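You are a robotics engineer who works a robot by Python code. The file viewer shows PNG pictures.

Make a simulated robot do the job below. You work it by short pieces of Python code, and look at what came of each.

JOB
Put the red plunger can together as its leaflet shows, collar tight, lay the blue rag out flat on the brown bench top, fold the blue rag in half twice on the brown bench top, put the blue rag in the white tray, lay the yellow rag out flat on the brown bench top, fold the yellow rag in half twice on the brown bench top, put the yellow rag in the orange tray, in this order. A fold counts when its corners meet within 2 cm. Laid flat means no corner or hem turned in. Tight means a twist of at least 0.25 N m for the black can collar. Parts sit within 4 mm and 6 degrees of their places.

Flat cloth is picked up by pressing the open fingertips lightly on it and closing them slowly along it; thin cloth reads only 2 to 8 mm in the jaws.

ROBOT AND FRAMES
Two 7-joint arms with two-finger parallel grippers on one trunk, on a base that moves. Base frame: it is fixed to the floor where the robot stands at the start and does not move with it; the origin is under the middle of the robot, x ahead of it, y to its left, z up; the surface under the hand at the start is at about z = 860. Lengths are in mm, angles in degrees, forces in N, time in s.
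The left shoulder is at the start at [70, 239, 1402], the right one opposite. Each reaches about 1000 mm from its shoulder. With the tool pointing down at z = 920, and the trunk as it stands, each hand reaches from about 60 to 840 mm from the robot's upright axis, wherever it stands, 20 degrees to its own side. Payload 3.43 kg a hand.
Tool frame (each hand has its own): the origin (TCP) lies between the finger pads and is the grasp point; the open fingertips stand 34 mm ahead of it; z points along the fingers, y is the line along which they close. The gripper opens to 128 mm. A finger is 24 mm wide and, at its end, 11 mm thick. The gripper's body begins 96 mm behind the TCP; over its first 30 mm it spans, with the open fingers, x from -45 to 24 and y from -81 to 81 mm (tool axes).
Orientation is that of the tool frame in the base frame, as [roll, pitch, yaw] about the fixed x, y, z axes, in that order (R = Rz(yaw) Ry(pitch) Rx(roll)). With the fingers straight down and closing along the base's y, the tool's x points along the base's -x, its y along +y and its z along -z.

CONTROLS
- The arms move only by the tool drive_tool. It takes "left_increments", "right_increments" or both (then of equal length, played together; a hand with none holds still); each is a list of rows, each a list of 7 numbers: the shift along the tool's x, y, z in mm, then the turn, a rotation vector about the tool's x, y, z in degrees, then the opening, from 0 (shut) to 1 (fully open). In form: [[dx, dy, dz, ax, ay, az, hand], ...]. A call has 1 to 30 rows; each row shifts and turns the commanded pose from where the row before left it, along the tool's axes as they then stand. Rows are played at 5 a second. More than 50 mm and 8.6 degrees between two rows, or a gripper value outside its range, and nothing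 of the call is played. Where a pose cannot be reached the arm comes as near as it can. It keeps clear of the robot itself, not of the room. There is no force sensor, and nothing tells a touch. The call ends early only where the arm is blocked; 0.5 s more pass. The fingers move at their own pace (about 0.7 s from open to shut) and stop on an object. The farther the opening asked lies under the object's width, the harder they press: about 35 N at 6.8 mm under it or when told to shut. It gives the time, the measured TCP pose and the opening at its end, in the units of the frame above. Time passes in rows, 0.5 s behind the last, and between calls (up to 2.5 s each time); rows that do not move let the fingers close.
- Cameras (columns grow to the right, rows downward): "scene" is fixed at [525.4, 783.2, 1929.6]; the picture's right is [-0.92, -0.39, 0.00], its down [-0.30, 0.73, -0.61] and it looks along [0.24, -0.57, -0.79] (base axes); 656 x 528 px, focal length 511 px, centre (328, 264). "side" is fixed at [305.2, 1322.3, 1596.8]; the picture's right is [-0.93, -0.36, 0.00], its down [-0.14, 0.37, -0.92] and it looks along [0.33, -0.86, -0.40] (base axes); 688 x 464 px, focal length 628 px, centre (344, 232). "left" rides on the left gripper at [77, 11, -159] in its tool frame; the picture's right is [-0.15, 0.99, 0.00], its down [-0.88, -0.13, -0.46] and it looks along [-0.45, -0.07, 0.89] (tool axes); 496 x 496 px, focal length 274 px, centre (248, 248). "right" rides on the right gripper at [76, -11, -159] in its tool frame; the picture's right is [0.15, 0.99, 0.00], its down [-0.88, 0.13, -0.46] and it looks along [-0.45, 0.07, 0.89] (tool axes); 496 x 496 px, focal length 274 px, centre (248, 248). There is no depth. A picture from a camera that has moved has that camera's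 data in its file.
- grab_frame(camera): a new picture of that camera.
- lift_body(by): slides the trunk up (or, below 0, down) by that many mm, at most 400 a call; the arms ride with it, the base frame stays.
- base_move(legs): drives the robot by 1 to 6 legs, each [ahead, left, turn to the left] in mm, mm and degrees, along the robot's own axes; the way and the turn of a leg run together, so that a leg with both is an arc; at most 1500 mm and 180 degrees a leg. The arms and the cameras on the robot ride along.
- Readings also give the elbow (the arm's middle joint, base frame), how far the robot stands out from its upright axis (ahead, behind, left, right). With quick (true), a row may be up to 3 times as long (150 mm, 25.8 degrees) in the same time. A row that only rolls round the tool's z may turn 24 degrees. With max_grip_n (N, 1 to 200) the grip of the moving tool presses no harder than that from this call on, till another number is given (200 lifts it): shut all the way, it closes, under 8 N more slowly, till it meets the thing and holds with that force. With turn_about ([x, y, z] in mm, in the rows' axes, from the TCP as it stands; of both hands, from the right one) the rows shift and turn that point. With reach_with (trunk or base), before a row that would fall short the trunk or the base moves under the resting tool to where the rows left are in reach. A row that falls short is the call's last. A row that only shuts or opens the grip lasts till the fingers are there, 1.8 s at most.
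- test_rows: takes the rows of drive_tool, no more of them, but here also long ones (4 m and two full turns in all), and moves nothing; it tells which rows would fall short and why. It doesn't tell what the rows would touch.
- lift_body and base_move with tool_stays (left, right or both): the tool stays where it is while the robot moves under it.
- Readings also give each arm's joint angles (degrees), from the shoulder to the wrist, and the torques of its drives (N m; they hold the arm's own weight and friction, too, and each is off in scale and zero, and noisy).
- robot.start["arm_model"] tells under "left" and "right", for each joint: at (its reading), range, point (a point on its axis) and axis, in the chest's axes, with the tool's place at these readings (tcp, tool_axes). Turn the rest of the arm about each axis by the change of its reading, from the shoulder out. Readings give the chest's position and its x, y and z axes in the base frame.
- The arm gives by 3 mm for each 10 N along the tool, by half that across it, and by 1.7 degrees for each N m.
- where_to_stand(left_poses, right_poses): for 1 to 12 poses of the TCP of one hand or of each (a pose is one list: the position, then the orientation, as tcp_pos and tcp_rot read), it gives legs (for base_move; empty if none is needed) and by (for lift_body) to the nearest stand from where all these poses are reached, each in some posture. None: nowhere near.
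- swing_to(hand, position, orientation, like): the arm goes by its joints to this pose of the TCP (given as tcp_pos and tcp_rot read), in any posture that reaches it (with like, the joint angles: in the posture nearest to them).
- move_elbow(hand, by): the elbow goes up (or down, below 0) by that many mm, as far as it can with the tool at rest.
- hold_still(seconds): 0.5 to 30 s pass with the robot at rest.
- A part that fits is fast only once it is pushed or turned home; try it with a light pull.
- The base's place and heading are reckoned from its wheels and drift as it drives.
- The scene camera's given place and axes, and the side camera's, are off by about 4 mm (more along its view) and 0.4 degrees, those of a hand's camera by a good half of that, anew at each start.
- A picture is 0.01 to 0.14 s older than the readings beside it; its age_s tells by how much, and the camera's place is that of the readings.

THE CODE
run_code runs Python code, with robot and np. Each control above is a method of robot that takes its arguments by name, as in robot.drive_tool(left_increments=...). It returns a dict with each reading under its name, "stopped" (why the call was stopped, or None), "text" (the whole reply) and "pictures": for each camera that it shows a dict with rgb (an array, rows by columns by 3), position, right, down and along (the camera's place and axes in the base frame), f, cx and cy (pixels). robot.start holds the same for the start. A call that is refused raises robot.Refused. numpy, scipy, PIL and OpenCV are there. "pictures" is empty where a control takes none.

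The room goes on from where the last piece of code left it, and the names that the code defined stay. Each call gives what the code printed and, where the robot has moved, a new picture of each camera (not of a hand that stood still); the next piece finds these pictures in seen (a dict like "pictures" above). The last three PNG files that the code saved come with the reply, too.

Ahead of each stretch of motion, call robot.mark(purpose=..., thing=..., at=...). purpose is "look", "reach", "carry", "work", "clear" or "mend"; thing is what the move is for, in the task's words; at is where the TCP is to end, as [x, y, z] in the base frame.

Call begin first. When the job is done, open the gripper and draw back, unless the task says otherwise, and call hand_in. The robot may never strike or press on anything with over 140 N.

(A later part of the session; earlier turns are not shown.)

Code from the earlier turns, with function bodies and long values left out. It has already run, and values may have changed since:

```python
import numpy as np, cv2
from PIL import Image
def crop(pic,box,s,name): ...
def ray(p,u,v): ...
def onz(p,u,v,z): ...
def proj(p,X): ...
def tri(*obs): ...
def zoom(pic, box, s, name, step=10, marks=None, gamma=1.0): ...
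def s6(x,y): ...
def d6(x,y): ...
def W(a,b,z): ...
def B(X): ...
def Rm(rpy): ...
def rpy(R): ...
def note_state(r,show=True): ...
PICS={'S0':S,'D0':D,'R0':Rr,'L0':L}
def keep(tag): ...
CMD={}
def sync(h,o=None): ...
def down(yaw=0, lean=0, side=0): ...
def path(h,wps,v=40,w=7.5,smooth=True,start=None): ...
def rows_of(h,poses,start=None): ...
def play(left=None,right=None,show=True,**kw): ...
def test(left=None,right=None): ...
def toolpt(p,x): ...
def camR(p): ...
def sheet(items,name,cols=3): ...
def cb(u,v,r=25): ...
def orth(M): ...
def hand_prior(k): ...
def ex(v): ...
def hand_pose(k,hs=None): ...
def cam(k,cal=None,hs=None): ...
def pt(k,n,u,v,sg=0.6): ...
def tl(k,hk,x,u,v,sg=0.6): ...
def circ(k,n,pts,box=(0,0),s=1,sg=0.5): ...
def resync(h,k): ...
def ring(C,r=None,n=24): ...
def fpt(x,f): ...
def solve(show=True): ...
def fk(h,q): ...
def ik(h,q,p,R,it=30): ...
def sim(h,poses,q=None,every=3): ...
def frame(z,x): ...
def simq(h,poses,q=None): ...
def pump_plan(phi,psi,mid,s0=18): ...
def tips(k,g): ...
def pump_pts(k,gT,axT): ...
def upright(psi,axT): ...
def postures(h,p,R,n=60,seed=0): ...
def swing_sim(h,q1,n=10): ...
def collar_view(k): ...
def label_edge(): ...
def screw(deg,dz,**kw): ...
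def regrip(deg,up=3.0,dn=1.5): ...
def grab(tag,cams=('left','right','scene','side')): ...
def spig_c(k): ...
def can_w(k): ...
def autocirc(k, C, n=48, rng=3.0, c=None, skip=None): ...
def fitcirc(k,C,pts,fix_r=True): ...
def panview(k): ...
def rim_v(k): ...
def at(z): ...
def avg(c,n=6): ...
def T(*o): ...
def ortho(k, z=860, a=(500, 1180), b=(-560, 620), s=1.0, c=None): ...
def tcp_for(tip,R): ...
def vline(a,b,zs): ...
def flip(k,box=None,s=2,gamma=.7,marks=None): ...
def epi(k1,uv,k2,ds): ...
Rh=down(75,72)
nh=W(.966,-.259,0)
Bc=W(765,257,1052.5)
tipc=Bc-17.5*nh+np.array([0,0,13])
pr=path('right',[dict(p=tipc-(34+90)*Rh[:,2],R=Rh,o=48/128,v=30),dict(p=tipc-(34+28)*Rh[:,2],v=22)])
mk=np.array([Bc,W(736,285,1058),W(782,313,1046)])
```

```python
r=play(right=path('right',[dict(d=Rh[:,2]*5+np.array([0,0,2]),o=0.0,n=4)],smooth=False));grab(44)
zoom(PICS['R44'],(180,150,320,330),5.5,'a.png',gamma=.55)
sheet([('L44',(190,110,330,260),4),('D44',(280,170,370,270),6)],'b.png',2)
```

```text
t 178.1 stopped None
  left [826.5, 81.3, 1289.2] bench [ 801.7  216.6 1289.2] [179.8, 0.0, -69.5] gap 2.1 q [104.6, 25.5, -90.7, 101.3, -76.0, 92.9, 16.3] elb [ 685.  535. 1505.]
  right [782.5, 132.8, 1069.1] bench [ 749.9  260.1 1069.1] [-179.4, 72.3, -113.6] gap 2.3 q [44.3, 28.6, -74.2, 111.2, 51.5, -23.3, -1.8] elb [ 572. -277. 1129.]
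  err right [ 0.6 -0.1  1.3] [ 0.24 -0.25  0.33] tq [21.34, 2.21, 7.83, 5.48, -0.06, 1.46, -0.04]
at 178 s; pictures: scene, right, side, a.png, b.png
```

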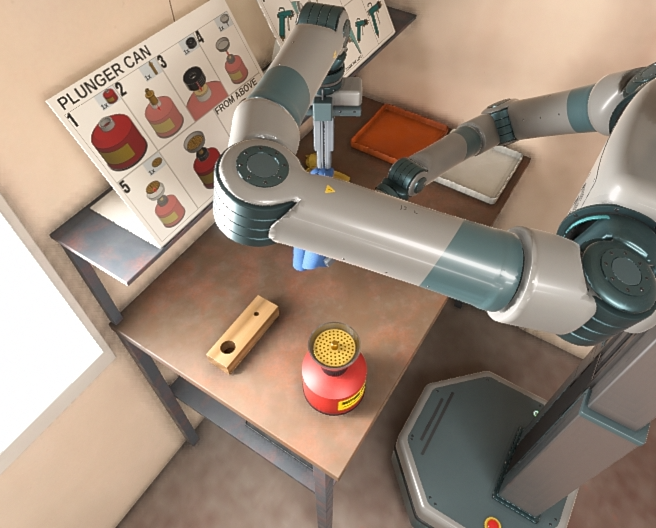

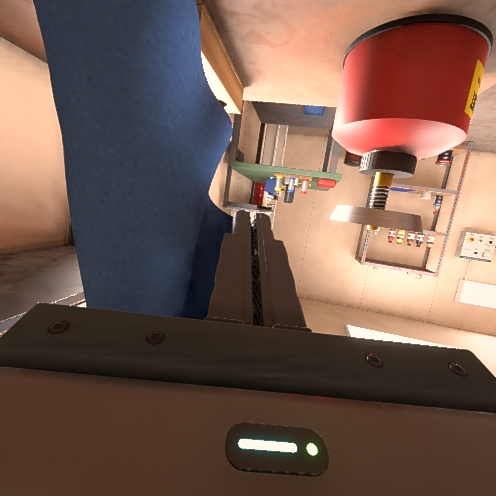

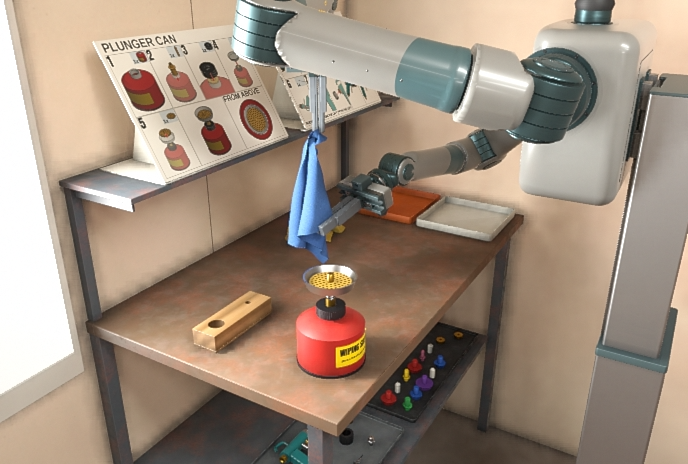

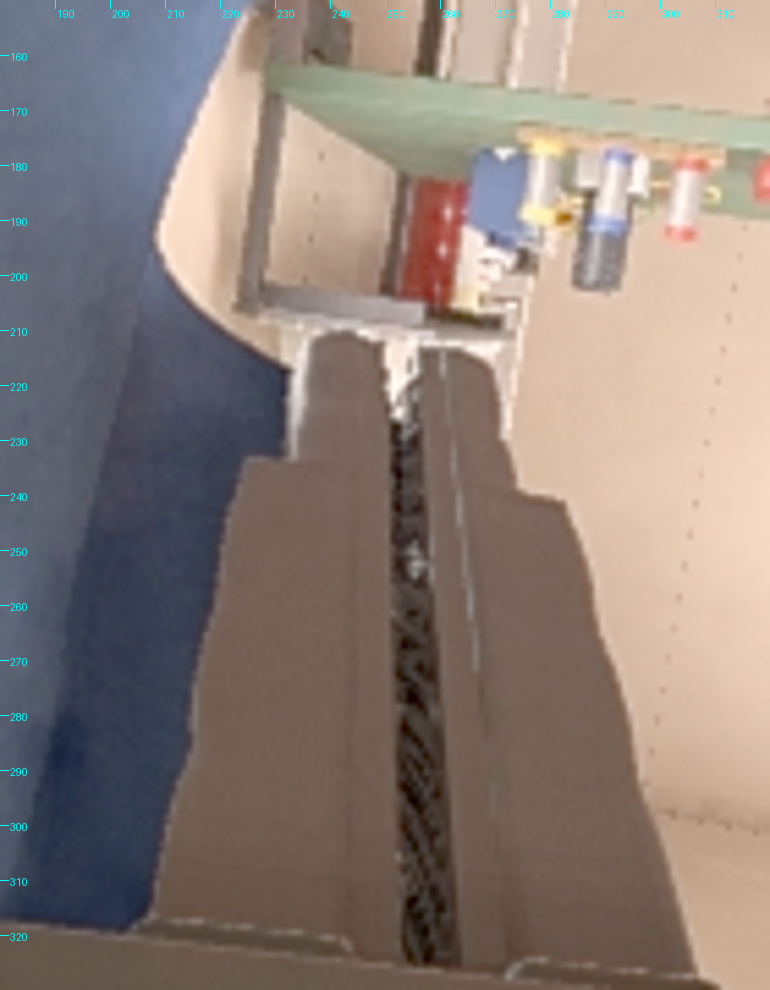

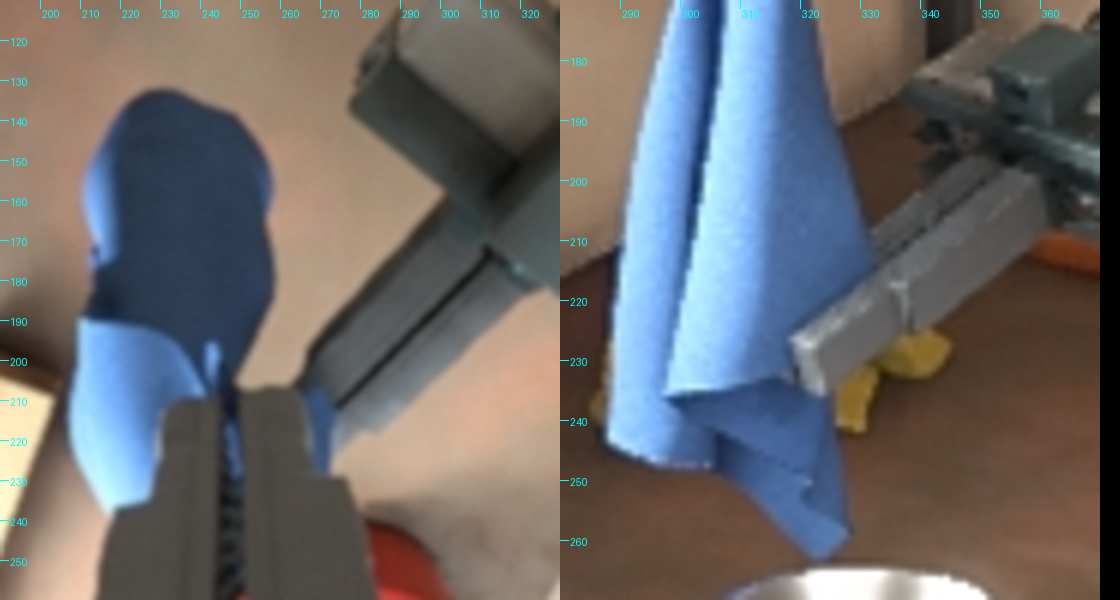

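```python
def tip(h): return CMD[h][0]+34*CMD[h][1][:,2]
def tpath(h,wps,smooth=True,start=None):
    # like path, but waypoints give the fingertips' place ('t', bench frame) and n rows each
    p,R,o=start if start is not None else CMD[h]
    w2=[]
    for wp in wps:
        wp=dict(wp)
        if 't' in wp: wp['p']=W(*wp.pop('t'))
        w2.append(wp)
    out=path(h,w2,smooth=smooth,start=(p+34*R[:,2],R,o))
    return [(p-34*R[:,2],R,o) for p,R,o in out]
def sep(pl,pr): return [int(np.linalg.norm(a[0]+34*a[1][:,2]-b[0]-34*b[1][:,2])) for a,b in zip(pl,pr)]
print(B(tip('left')),B(tip('right')),np.linalg.norm(tip('left')-tip('right')))
pl=tpath('left',[dict(t=(800,220,1245),R=down(160),n=5),dict(t=(785,232,1220),R=down(210),n=6),dict(t=(770,240,1200),R=down(250),n=5)])
pr=tpath('right',[dict(t=(695,215,1085),R=down(72,62),n=5),dict(t=(715,90,1120),R=down(80,32),n=6),dict(t=(770,35,1200),R=down(90,0),n=5)])
print(sep(pl,pr));test(left=pl,right=pr)
pl2=tpath('left',[dict(t=(600,240,1135),n=6),dict(t=(890,240,865),n=12)],start=pl[-1]);pr2=tpath('right',[dict(t=(600,30,1135),n=6),dict(t=(890,30,865),n=12)],start=pr[-1])
test(left=pl+pl2,right=pr+pr2);sim('left',pl+pl2,every=4);sim('right',pr+pr2,every=4);
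```

```text
[ 800.  215. 1256.] [ 757.7  291.5 1057.3] 217.0687707808337
[212, 203, 197, 193, 191, 186, 178, 173, 173, 176, 182, 184, 182, 183, 189, 199, 205]
17 rows: every row is in reach
36 rows: every row is in reach
0 tcp [ 800.  216. 1289.] q [104.  26. -91. 101. -76.  92.  20.] elb [ 688.  534. 1503.] wr [ 800.  215. 1525.] e 0.0
4 tcp [ 800.  220. 1280.] q [106.  26. -94. 102. -76.  90.  52.] elb [ 685.  538. 1509.] wr [ 800.  219. 1516.] e 0.0
8 tcp [ 791.  227. 1264.] q [107.  27. -98. 105. -76.  86.  85.] elb [ 680.  546. 1514.] wr [ 791.  227. 1500.] e 0.0
12 tcp [ 780.  234. 1248.] q [ 108.   28. -101.  108.  -76.   83.  119.] elb [ 676.  554. 1518.] wr [ 780.  234. 1484.] e 0.0
16 tcp [ 770.  240. 1234.] q [ 109.   29. -105.  111.  -76.   80.  148.] elb [ 672.  559. 1523.] wr [ 770.  240. 1470.] e 0.0
20 tcp [ 671.  240. 1196.] q [ 109.   30. -107.  129.  -82.   74.  165.] elb [ 669.  567. 1519.] wr [ 671.  240. 1432.] e 0.0
23 tcp [ 612.  240. 1158.] q [ 137.    4. -146.  138.  -80.   25.  171.] elb [ 613.  388. 1698.] wr [ 610.  235. 1396.] e 12.8
24 tcp [ 636.  240. 1135.] q [ 131.    6. -146.  134.  -83.   29.  171.] elb [ 640.  408. 1665.] wr [ 636.  238. 1372.] e 6.8
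28 tcp [ 733.  240. 1045.] q [ 114.   10. -146.  115.  -84.   35.  159.] elb [ 698.  436. 1554.] wr [ 733.  240. 1281.] e 0.0
32 tcp [830. 240. 955.] q [ 100.    9. -145.   91.  -74.   37.  139.] elb [ 724.  425. 1454.] wr [ 830.  240. 1191.] e 0.0
35 tcp [890. 240. 899.] q [  91.    6. -144.   71.  -64.   40.  123.] elb [ 728.  404. 1382.] wr [ 890.  240. 1135.] e 0.0
0 tcp [ 743.  253. 1071.] q [ 44.  29. -73. 113.  50. -26.  -0.] elb [ 571. -280. 1128.] wr [ 684.   38. 1148.] e 0.0
4 tcp [ 692.  194. 1098.] q [ 41.  36. -68. 129.  43. -43.  11.] elb [ 543. -327. 1136.] wr [ 628.   -6. 1205.] e 0.0
8 tcp [ 701.  119. 1130.] q [ 58.  42. -71. 131.  65. -58.   6.] elb [ 588. -366. 1235.] wr [ 661.  -42. 1298.] e 0.0
12 tcp [ 730.   61. 1175.] q [ 76.  40. -73. 124.  85. -80.  -1.] elb [ 636. -350. 1326.] wr [ 716.  -28. 1394.] e 0.0
16 tcp [ 770.   35. 1234.] q [  90.   30.  -79.  110.   94. -100.  -10.] elb [ 683. -286. 1408.] wr [ 770.   35. 1470.] e 0.0
20 tcp [ 671.   32. 1196.] q [ 86.  32. -80. 129.  92. -98.   6.] elb [ 674. -302. 1383.] wr [ 671.   32. 1432.] e 0.0
24 tcp [ 636.   30. 1135.] q [ 80.  33. -84. 135.  84. -96.  11.] elb [ 668. -305. 1339.] wr [ 636.   30. 1371.] e 0.0
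28 tcp [ 733.   30. 1045.] q [ 73.  32. -88. 115.  74. -89.  -7.] elb [ 660. -300. 1293.] wr [ 733.   30. 1281.] e 0.0
32 tcp [830.  30. 955.] q [ 69.  26. -90.  91.  70. -81. -24.] elb [ 667. -259. 1257.] wr [ 830.   30. 1191.] e 0.0
35 tcp [890.  30. 899.] q [ 66.  19. -91.  71.  71. -75. -36.] elb [ 675. -211. 1234.] wr [ 890.   30. 1135.] e 0.0
at 178 s; pictures: scene, side
```

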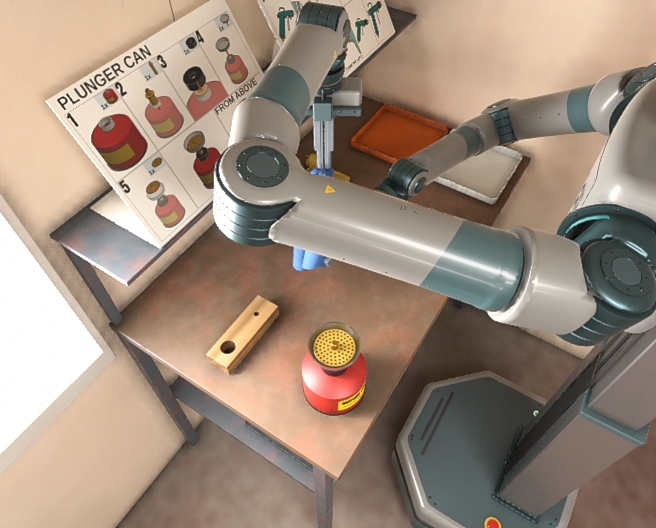

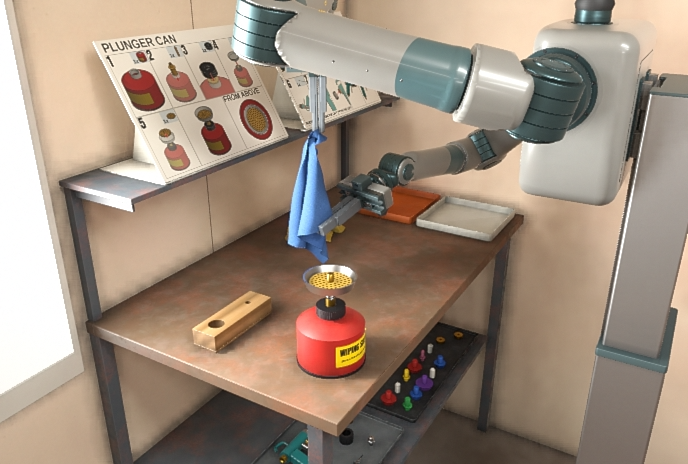

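```python
robot.mark(purpose='work',thing='blue rag: spread it between the hands',at=W(700,30,1234).round().tolist())
pl=tpath('left',[dict(t=(795,220,1245),R=down(158),n=5),dict(t=(755,232,1220),R=down(203),n=6),dict(t=(700,240,1200),R=down(238),n=5)])
pr=tpath('right',[dict(t=(690,215,1085),R=down(72,62),n=5),dict(t=(680,85,1120),R=down(80,32),n=6),dict(t=(700,30,1200),R=down(90,0),n=5)])
print(sep(pl,pr))
r=play(left=pl,right=pr)
```

```text
[212, 203, 197, 193, 191, 186, 179, 175, 176, 180, 187, 190, 187, 189, 194, 204, 210]
t 183.0 stopped None
  left [729.6, 119.6, 1234.8] bench [ 699.9  238.4 1234.8] [-179.9, 0.2, 48.4] gap 2.0 q [109.4, 30.8, -102.6, 123.4, -77.3, 78.9, 147.9] elb [ 661.  572. 1528.]
  right [695.8, -87.6, 1234.8] bench [ 700.7   28.4 1234.8] [-179.6, -0.1, -99.3] gap 2.3 q [89.9, 32.5, -78.6, 124.4, 95.8, -99.5, 1.9] elb [ 671. -302. 1414.]
  err left [-0.1 -1.6  0.8] [-0.12  0.19 -0.1 ] tq [15.83, -0.19, 12.55, -1.67, 0.02, -0.13, -0.02]
  err right [ 0.7 -1.6  0.8] [-0.1 -0.4  0.2] tq [24.95, 0.89, 8.82, -0.54, -0.12, 0.19, -0.1]
at 183 s; pictures: scene, right, left, side
```

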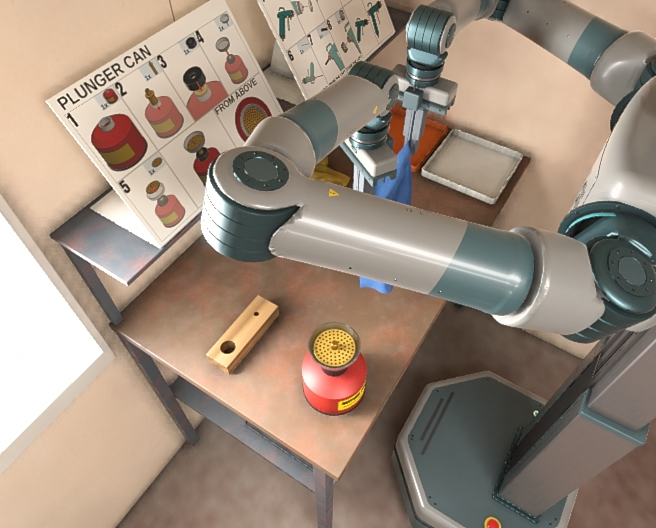

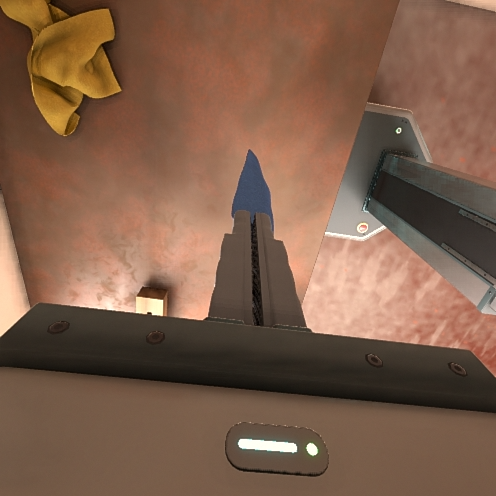

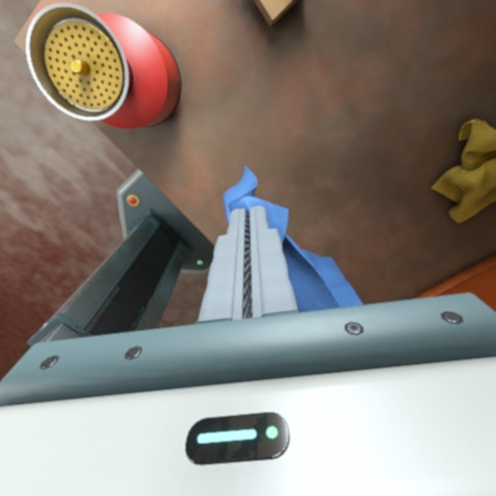

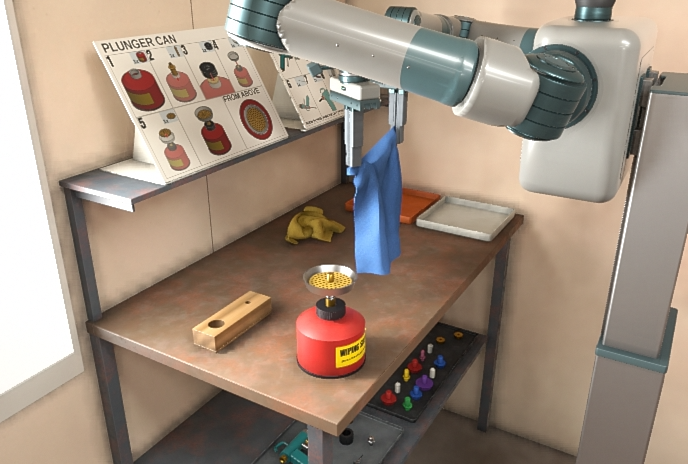

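```python
grab(45)
sheet([('D45',(315,130,415,290),5),('S45',(320,130,450,290),5)],'a.png',2)
sheet([('L45',(130,120,370,330),3),('R45',(130,120,370,330),3)],'b.png',2)
```

```text
at 185 s; pictures: a.png, b.png
```

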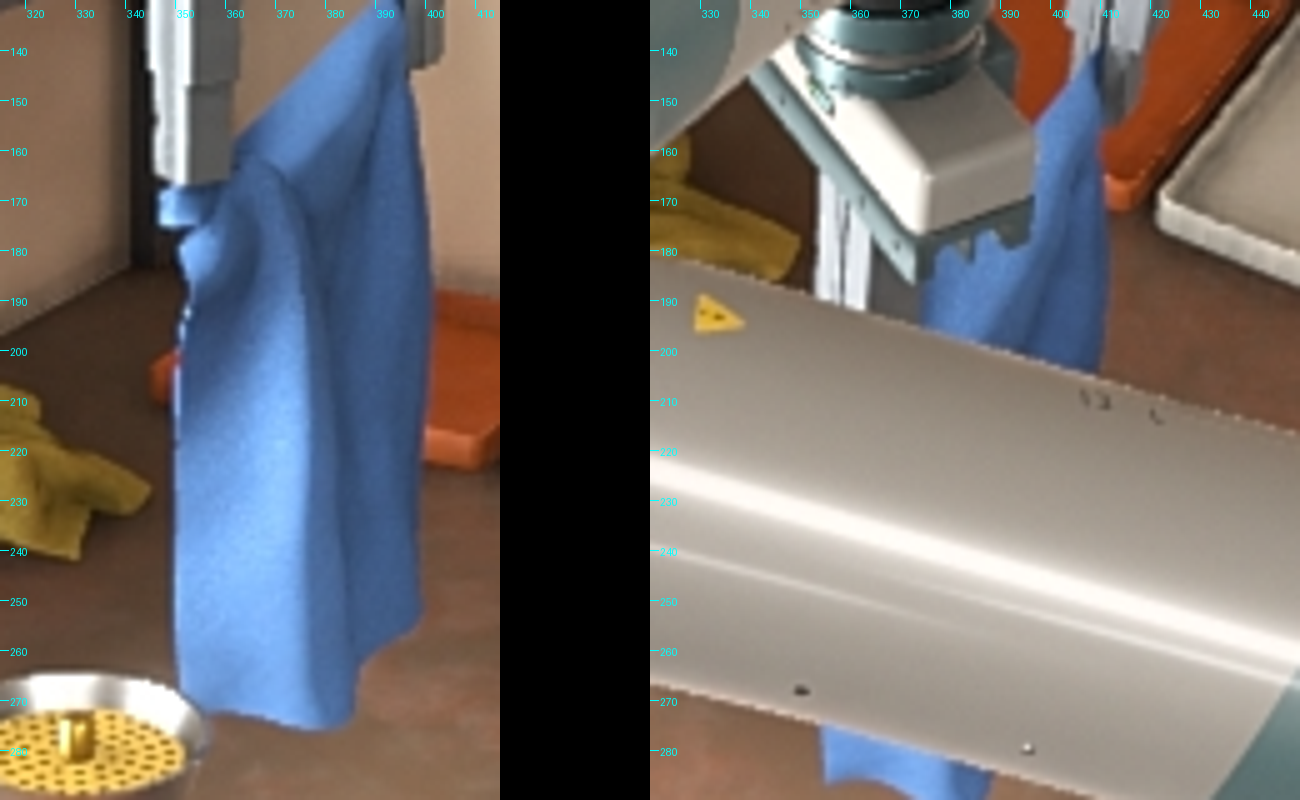

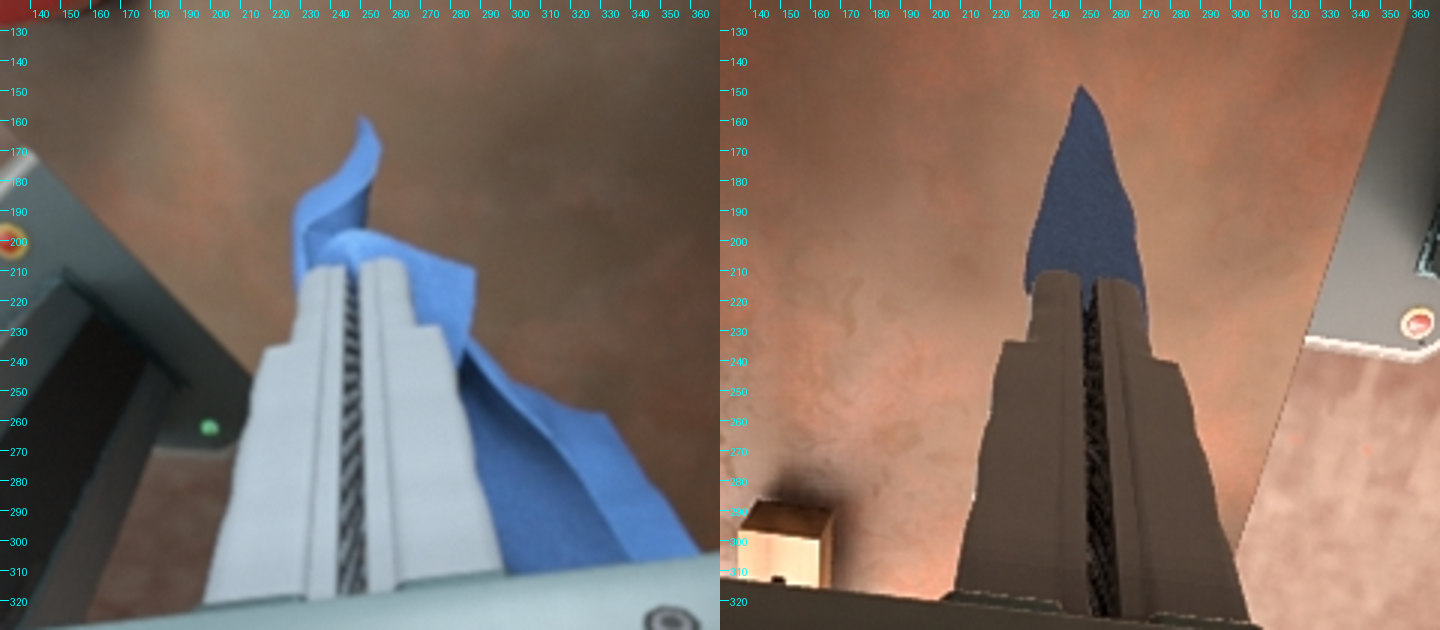

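```python
robot.mark(purpose='work',thing='blue rag: lay it out flat',at=W(875,30,900).round().tolist())
def both(track,bl,br,Rl=None,Rr=None):
    wl=[dict(t=(a,bl,z),n=n) for a,z,n in track];wr=[dict(t=(a,br,z),n=n) for a,z,n in track]
    if Rl is not None: wl[0]['R']=Rl
    if Rr is not None: wr[0]['R']=Rr
    return tpath('left',wl),tpath('right',wr)
pl,pr=both([(555,1160,5),(555,1155,1),(610,1105,3),(730,995,6),(830,905,5),(872,867,3)],241,29,Rl=down(226))
test(left=pl,right=pr)
r=play(left=pl,right=pr)
```

```text
24 rows: left hand would fall short: row 5, 6 (row 5: joint 4 at its end (1 is at the shoulder); short by 5.0 mm and 0.0 degrees; another posture of the arm reaches the last pose; with reach_with the robot looks for a place from which the rows are in reach)
right hand would fall short: row 5, 6 (row 5: joint 4 at its end (1 is at the shoulder); short by 11.0 mm and 0.0 degrees; another posture of the arm reaches the last pose; with reach_with the robot looks for a place from which the rows are in reach)
t 187.0 stopped None
  left [605.8, 142.0, 1200.2] bench [ 574.1  240.  1200.2] [-179.6, 0.3, 37.9] gap 2.0 q [108.8, 27.9, -102.1, 144.2, -82.3, 74.8, 161.2] elb [ 677.  551. 1519.]
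  right [575.5, -67.7, 1200.9] bench [ 578.8   28.2 1200.9] [-179.9, 0.0, -99.4] gap 2.3 q [88.1, 30.6, -79.4, 144.5, 96.6, -96.9, 23.7] elb [ 678. -293. 1392.]
  err left [-297.9   -1.   299.2] [0.06 0.5  1.4 ] tq [13.74, 0.28, 10.08, -1.06, 0.1, -0.17, -0.18]
  err right [-293.2   -0.8  299.9] [ 0.  -0.1  0.1] tq [21.91, 0.58, 7.08, -1.03, -0.02, 0.21, -0.1]
clock: 187.0
left_tcp_pos: [605.8, 142.0, 1200.2]
left_tcp_rot: [-179.6, 0.3, 37.9]
left_finger_gap: 2.0
left_joint angles: [108.8, 27.9, -102.1, 144.2, -82.3, 74.8, 161.2]
left_joint torques: [13.74, 0.28, 10.08, -1.06, 0.1, -0.17, -0.18]
left_elbow: [758.6, 431.9, 1519.4]
left hand out of reach, approached as far as the arm can: row 5 (row 5: joint 4 at its end (1 is at the shoulder); short by 4.0 mm and 0.0 degrees)
right_tcp_pos: [575.5, -67.7, 1200.9]
right_tcp_rot: [-179.9, 0.0, -99.4]
right_finger_gap: 2.3
right_joint angles: [88.1, 30.6, -79.4, 144.5, 96.6, -96.9, 23.7]
right_joint torques: [21.91, 0.58, 7.08, -1.03, -0.02, 0.21, -0.1]
right_elbow: [620.4, -401.0, 1392.3]
right hand out of reach, approached as far as the arm can: row 5 (row 5: joint 4 at its end (1 is at the shoulder); short by 10.0 mm and 0.0 degrees)
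left joints allow a turn about the tool's z of: [330.0, -10.0]
right joints allow a turn about the tool's z of: [150.0, -190.0]
trunk travel left (down, up): [-882.0, 58.0]
robot x, y, heading: [248.3, 100.9, -10.0]
stands out: [532.0, 299.0, 489.0, 505.0]
chest position: [251.4, 101.0, 1401.1]
chest axes: [[0.9853, -0.1708, -0.0039], [0.1708, 0.9853, 0.0], [0.0038, -0.0007, 1.0]]
at 187 s; pictures: scene, right, left, side
```

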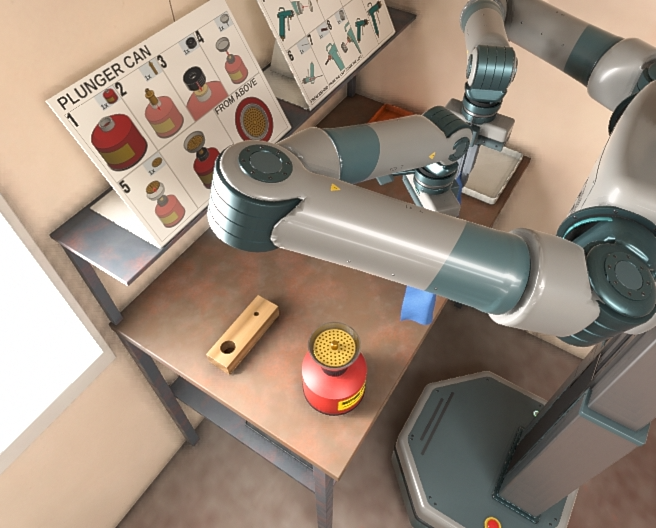

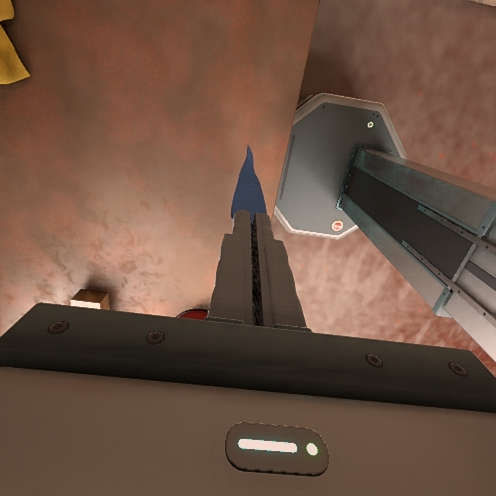

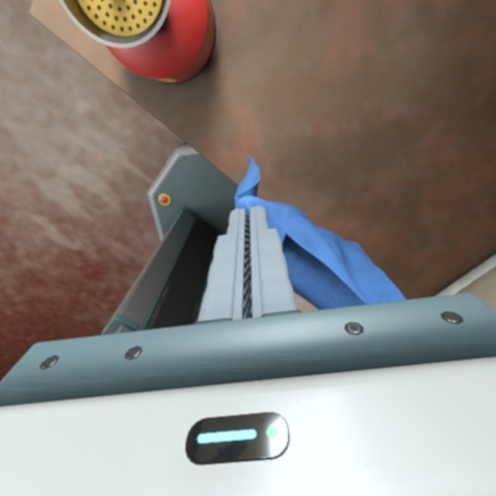

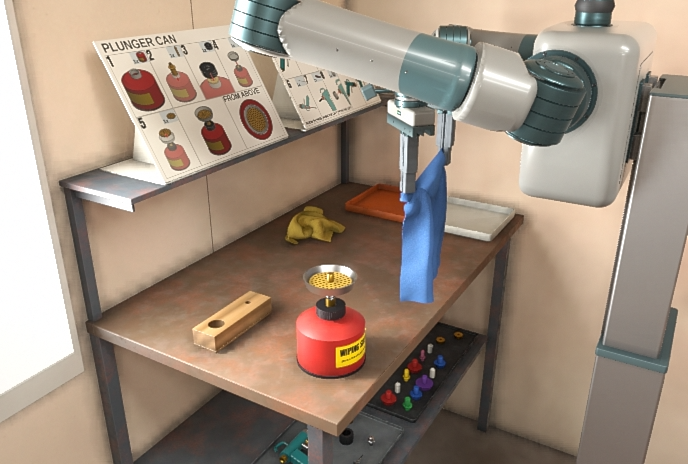

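```python
def ok(left=None,right=None):
    seq={h:list(s) for h,s in(('left',left),('right',right)) if s}
    n=max(len(s) for s in seq.values())
    for s in seq.values(): s+= [s[-1]]*(n-len(s))
    k=int(np.ceil(n/30))
    t=robot.test_rows(**{h+'_increments':rows_of(h,s[::-1][::k][::-1]) for h,s in seq.items()})['text']
    good='short' not in t
    if not good: print('NOT PLAYED:',t)
    return good
def go(left=None,right=None,**kw):
    if not ok(left,right): raise RuntimeError('out of reach')
    return play(left=left,right=right,**kw)
keep(46)
print('bottom',T(('D46',400.5,299),('S46',401,318)),T(('D46',433,302),('S46',430,324)))
pl,pr=both([(582,1140,1),(622,1105,2),(740,1000,6),(835,908,5),(876,867,3)],240,28.5,Rl=down(227))
r=go(left=pl,right=pr)
```

```text
bottom (array([578.5, 240.4, 913.5]), [0.0, 0.0]) (array([512.6, 218.8, 913.8]), [2.1, 2.1])
t 194.2 stopped None
  left [905.2, 92.1, 902.0] bench [877.6 240.2 902. ] [179.8, -0.3, 37.0] gap 2.0 q [79.2, 18.1, -114.5, 76.5, -94.9, 60.5, 109.0] elb [ 704.  483. 1308.]
  right [867.9, -115.7, 901.0] bench [875.1  29.1 901. ] [-179.8, 0.0, -99.4] gap 2.2 q [66.7, 21.6, -91.8, 76.6, 70.6, -75.0, -32.6] elb [ 669. -228. 1237.]
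  err left [1.6 0.2 1. ] [ 0.08 -0.35 -0.5 ] tq [18.72, 0.97, 10.89, 0.94, -0.1, -0.35, -0.07]
  err right [-0.8  0.6  0. ] [ 0.  -0.1  0. ] tq [28.25, 0.84, 8.29, 2.4, -0.21, 0.37, -0.04]
at 194 s; pictures: scene, right, left, side
```

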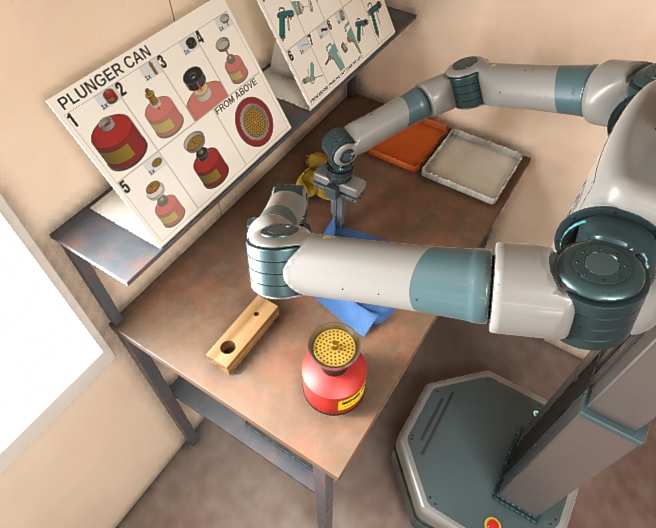

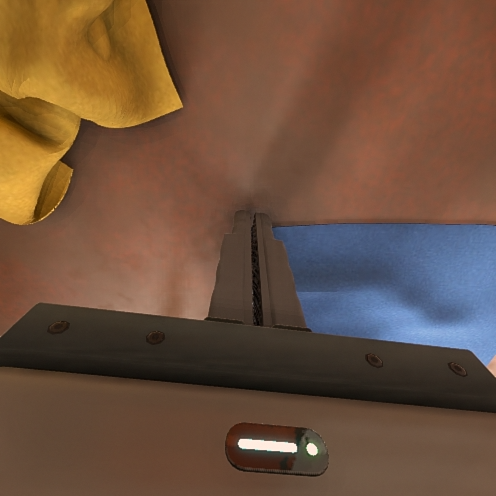

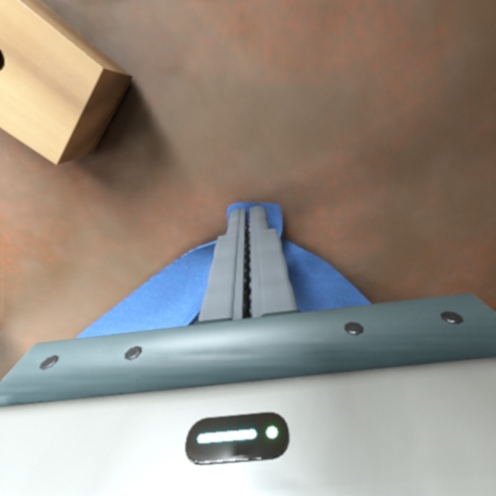

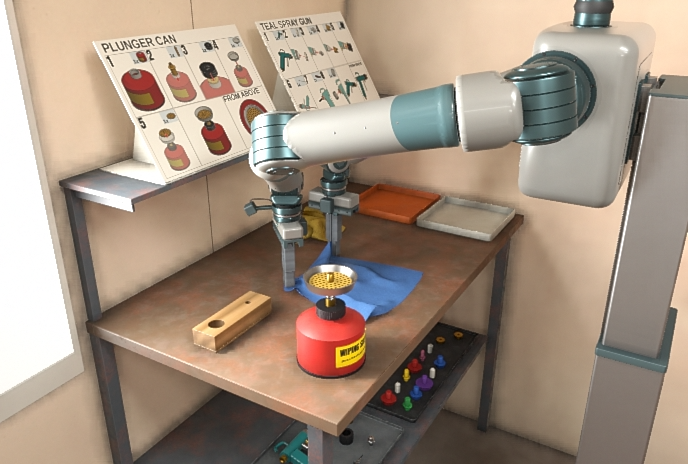

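```python
keep(47)
box=dict(a=(540,960),b=(-60,340),s=1.6)
o=Image.new('RGB',(1290,680));o.paste(ortho('S47',861,**box),(0,0));o.paste(ortho('D47',861,**box),(645,0));o.save('a.png')
zoom(PICS['D47'],(275,235,430,325),7,'b.png')
zoom(PICS['L47'],(150,180,350,330),5,'c.png')
```

```text
at 194 s; pictures: a.png, b.png, c.png
```

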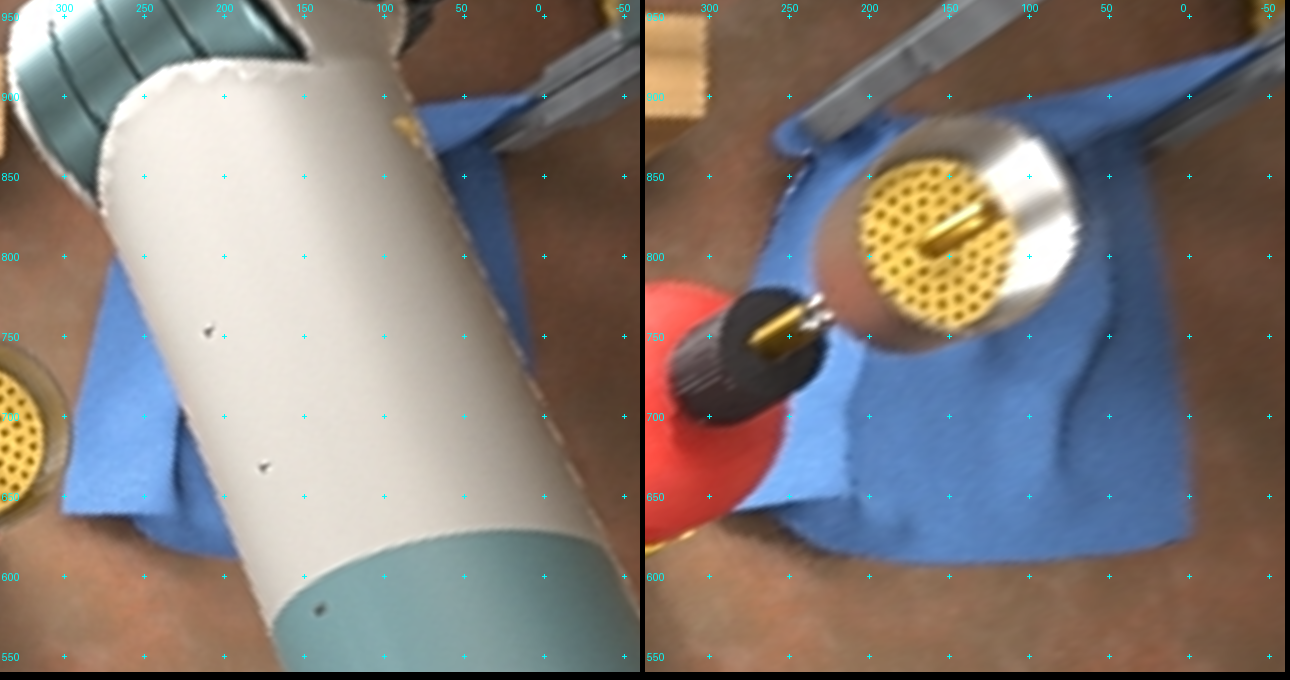

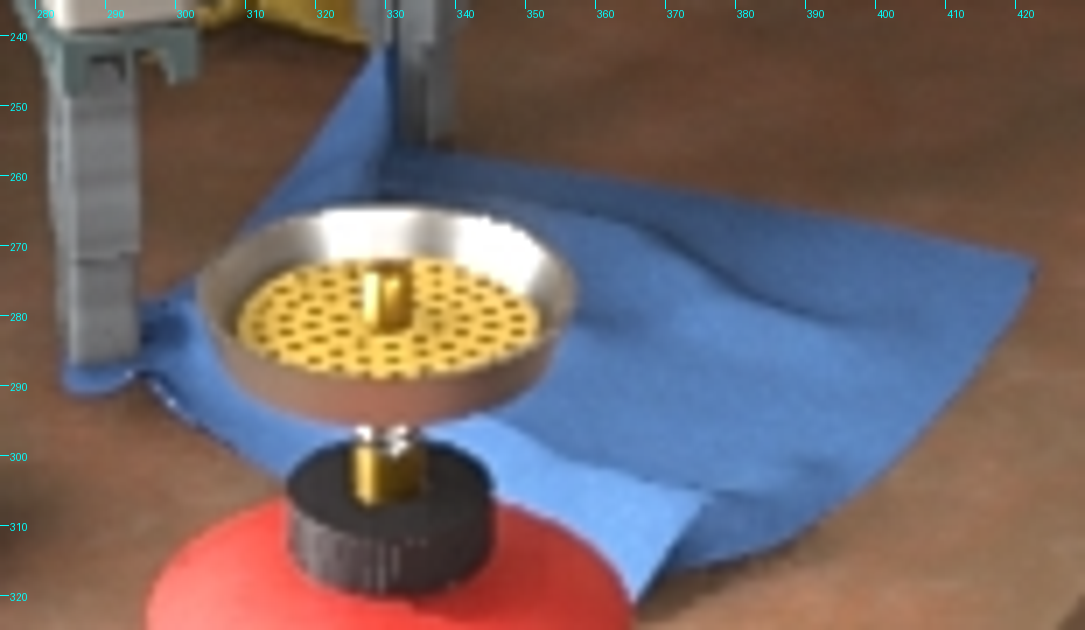

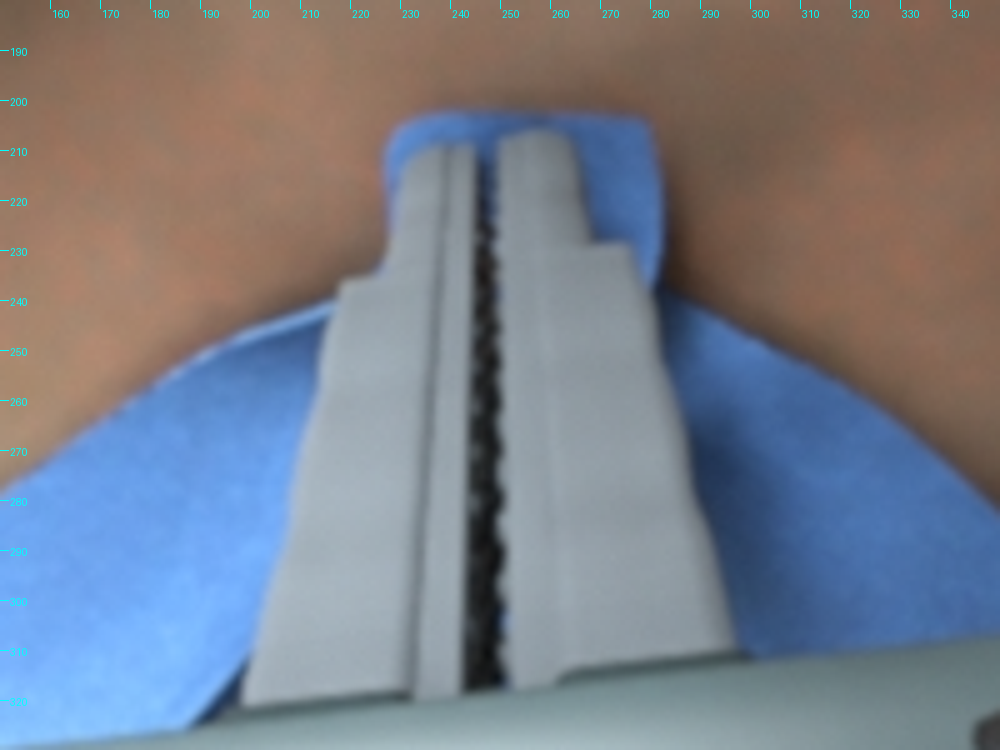

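```python
robot.mark(purpose='clear',thing='blue rag, far left corner',at=W(876,260,1010).round().tolist())
p_,R_,_=CMD['left']
pl=[(p_,R_,.2),(p_,R_,.36)]+tpath('left',[dict(t=(876,244,900),n=2),dict(t=(870,260,985),n=3)],start=(p_,R_,.36))
r=go(left=pl);grab(48)
zoom(PICS['L48'],(90,120,420,335),3.5,'a.png',step=20)
zoom(PICS['D48'],(265,235,430,325),7,'b.png')
```

```text
t 196.8 stopped None
  left [900.9, 112.2, 1020.0] bench [ 870.   259.4 1020. ] [179.8, -0.2, 37.0] gap 46.3 q [89.8, 24.3, -112.0, 88.9, -90.3, 67.8, 111.7] elb [ 701.  526. 1382.]
  right [867.8, -115.6, 900.9] bench [875.   29.2 900.9] [-179.9, 0.0, -99.4] gap 2.2 q [66.7, 21.6, -91.8, 76.6, 70.7, -75.0, -32.6] elb [ 669. -228. 1237.]
  err left [ 0.  -0.6  1. ] [ 0.01 -0.28 -0.5 ] tq [19.44, 0.88, 13.67, -0.16, 0.04, -0.09, -0.18]
at 197 s; pictures: scene, left, side, a.png, b.png
```

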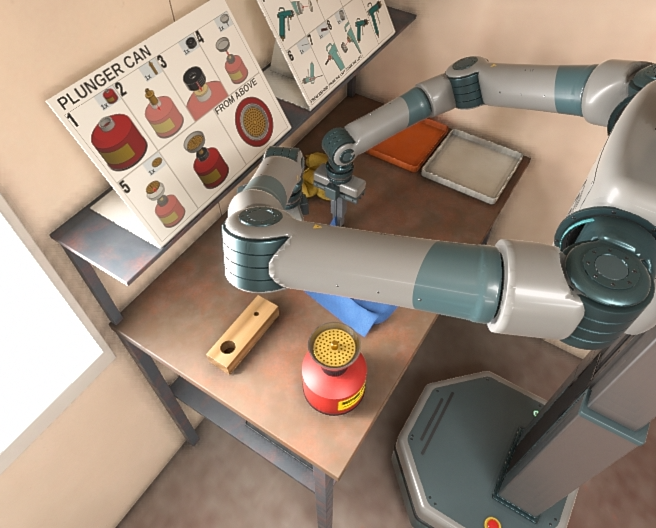

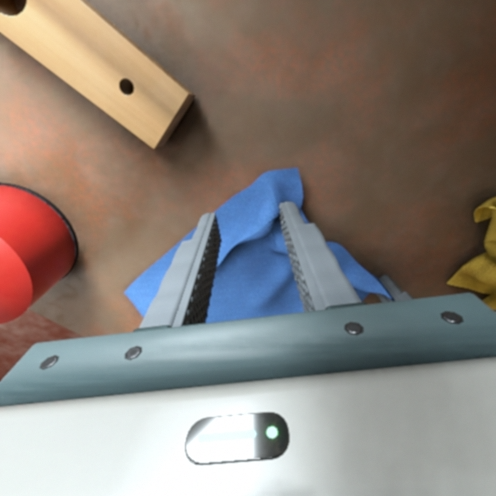

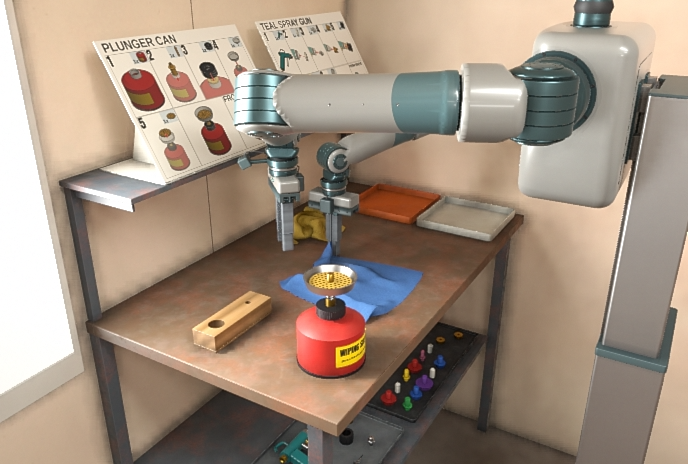

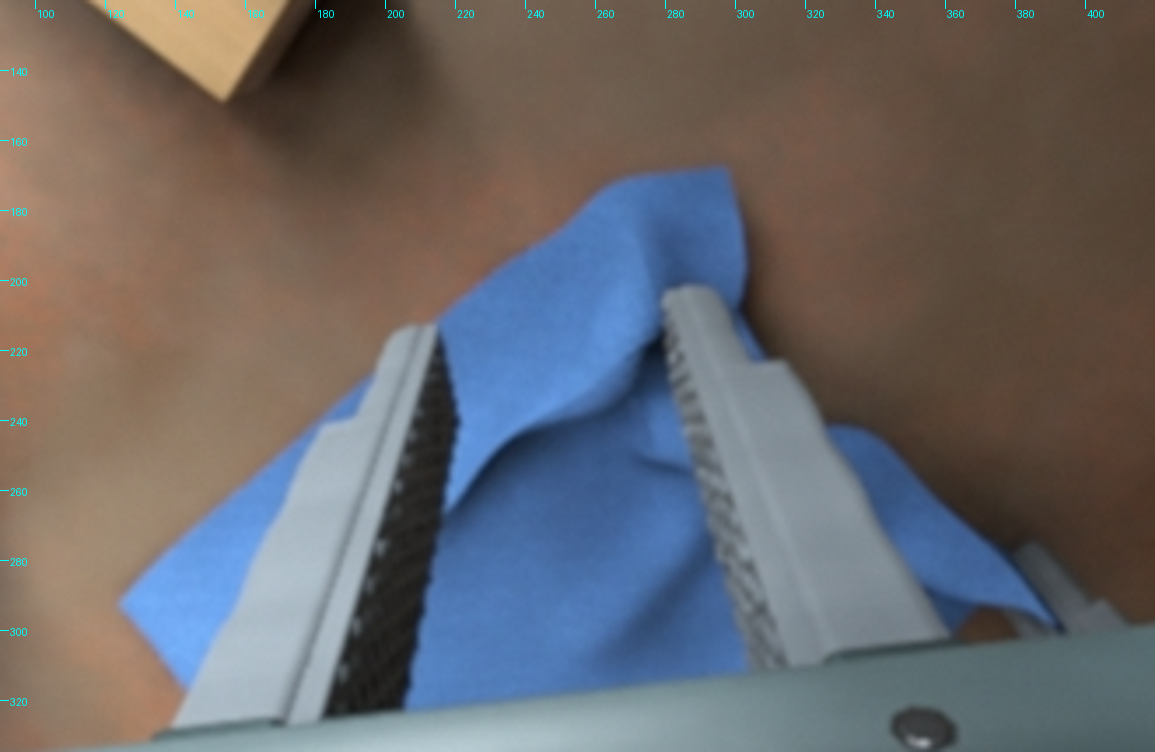

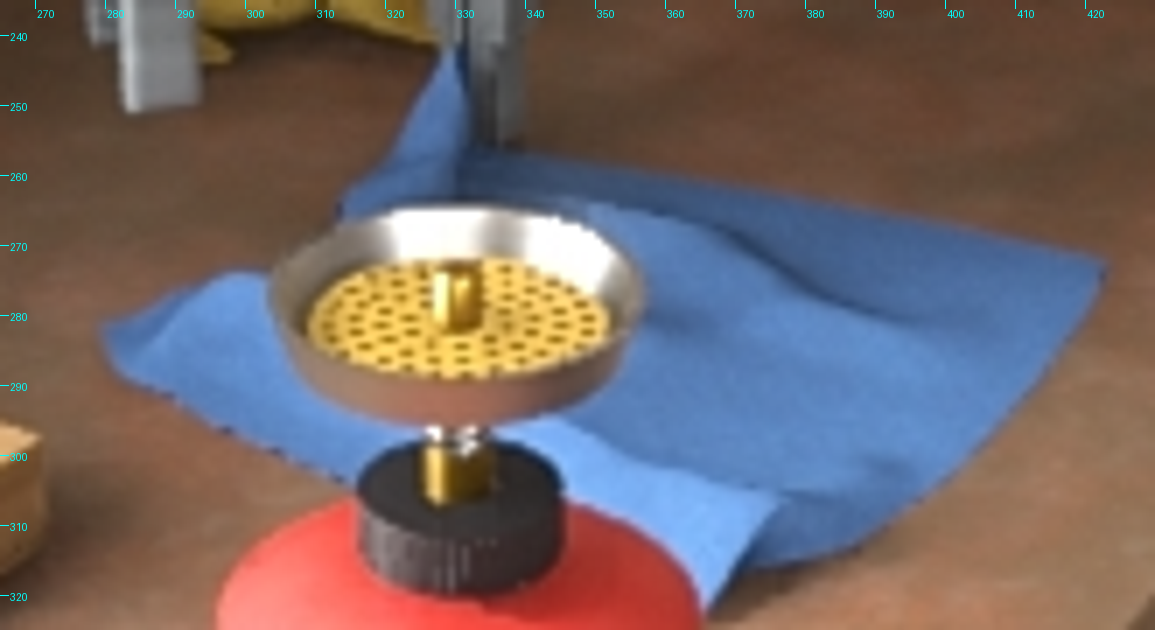

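```python
print('corner',T(('L48',297.7,167.3),('D48',279.3,281.3)))
print('hem A bend',T(('L48',267,170.5),('D48',282,288)))
print('near-left',T(('L48',124,292),('S48',364,337)),B(onz(cam('L48'),124,292,861)))
print('near-right',B(onz(cam('D48'),423,272.5,861)))
print('hem B',B(onz(cam('L48'),303,200,868)),T(('L48',303,200),('D48',291,276.5)))
ortho('L48',862,a=(600,960),b=(0,360),s=2.6).save('a.png')
```

```text
corner (array([918.3, 226.2, 860.4]), [0.8, 0.8])
hem A bend (array([893.6, 250.6, 859.5]), [1.4, 1.4])
near-left (array([639.6, 302.1, 859.4]), [0.9, 0.9]) [641.7 302.9 861. ]
near-right [6.246e+02 7.000e-01 8.610e+02]
hem B [895.5 198.4 868. ] (array([896.9, 200.3, 869. ]), [1.9, 1.9])
at 197 s; pictures: a.png
```

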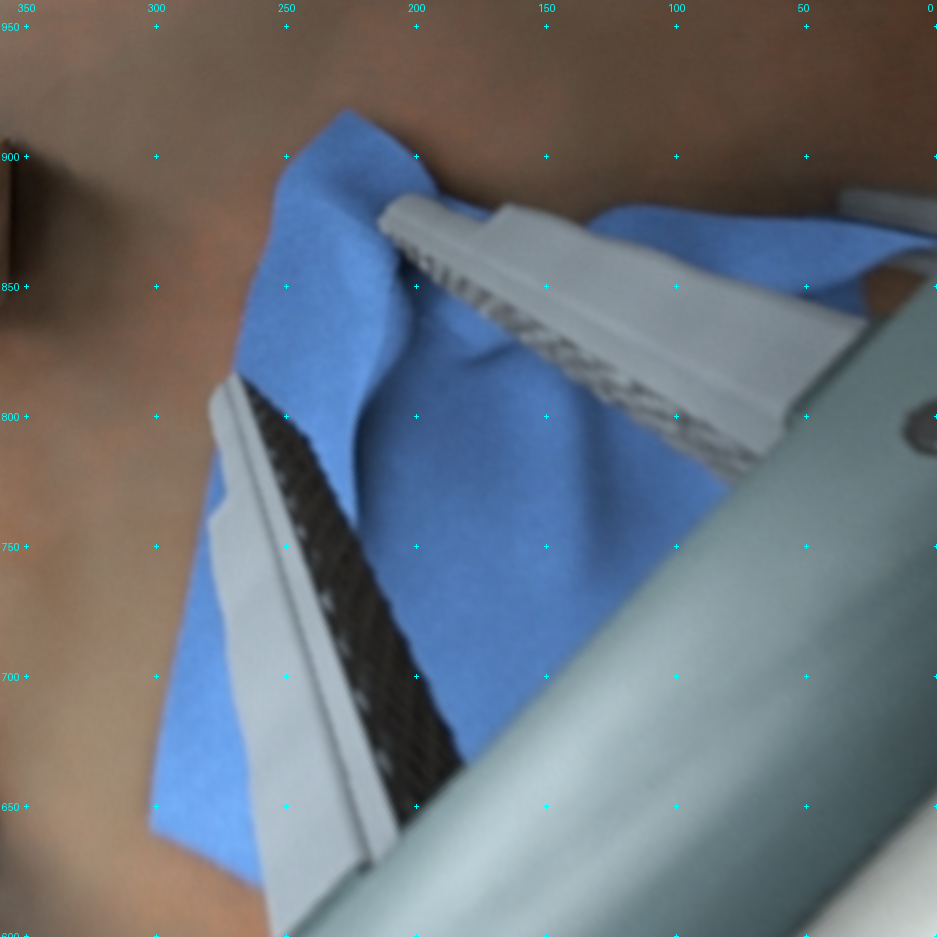

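```python
resync('left','L48')
robot.mark(purpose='mend',thing='blue rag: take the far left corner anew to pull out the pleat',at=W(896,232,892).round().tolist())
pl=tpath('left',[dict(t=(896.3,232,890),o=32/128,R=down(226),v=32),dict(t=(896.3,232,864),v=14),dict(t=(896.3,232,857.5),n=1)])
r=go(left=pl);grab(49,('left','side'))
r=play(left=path('left',[dict(o=0.0,n=5)],smooth=False));grab(50,('left','side'))
sheet([('L49',(190,160,320,290),4.5),('L50',(190,160,320,290),4.5),('D49',(260,250,320,305),9),('D50',(260,250,320,305),9)],'a.png',2)
```

```text
t 198.9 stopped None
  left [921.6, 81.2, 894.8] bench [895.6 232.2 894.8] [-179.9, 0.0, 36.6] gap 32.5 q [77.5, 15.4, -112.6, 69.3, -93.1, 61.6, 103.6] elb [ 704.  466. 1295.]
  right [867.1, -115.4, 900.8] bench [874.3  29.3 900.8] [-179.8, 0.0, -99.4] gap 2.2 q [66.7, 21.6, -91.8, 76.4, 70.7, -74.9, -32.7] elb [ 670. -229. 1238.]
  err left [-0.7  0.2  3.3] [0.07 0.07 0.1 ] tq [16.39, 1.0, 8.95, -0.04, -0.11, -0.52, -0.17]
t 201.6 stopped None
  left [922.6, 80.7, 896.2] bench [896.6 231.9 896.2] [179.9, 0.1, 36.7] gap 11.5 q [77.4, 15.5, -112.5, 69.3, -93.0, 61.5, 103.5] elb [ 708.  463. 1295.]
  right [867.3, -115.4, 900.8] bench [874.5  29.3 900.8] [-179.8, 0.0, -99.4] gap 2.2 q [66.7, 21.6, -91.8, 76.4, 70.7, -75.0, -32.7] elb [ 670. -229. 1238.]
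  err left [ 0.3 -0.1  4.7] [-0.14 -0.    0.2 ] tq [16.34, 2.3, 8.0, 0.64, -0.12, -0.3, -0.13]
at 202 s; pictures: scene, left, side, a.png
```

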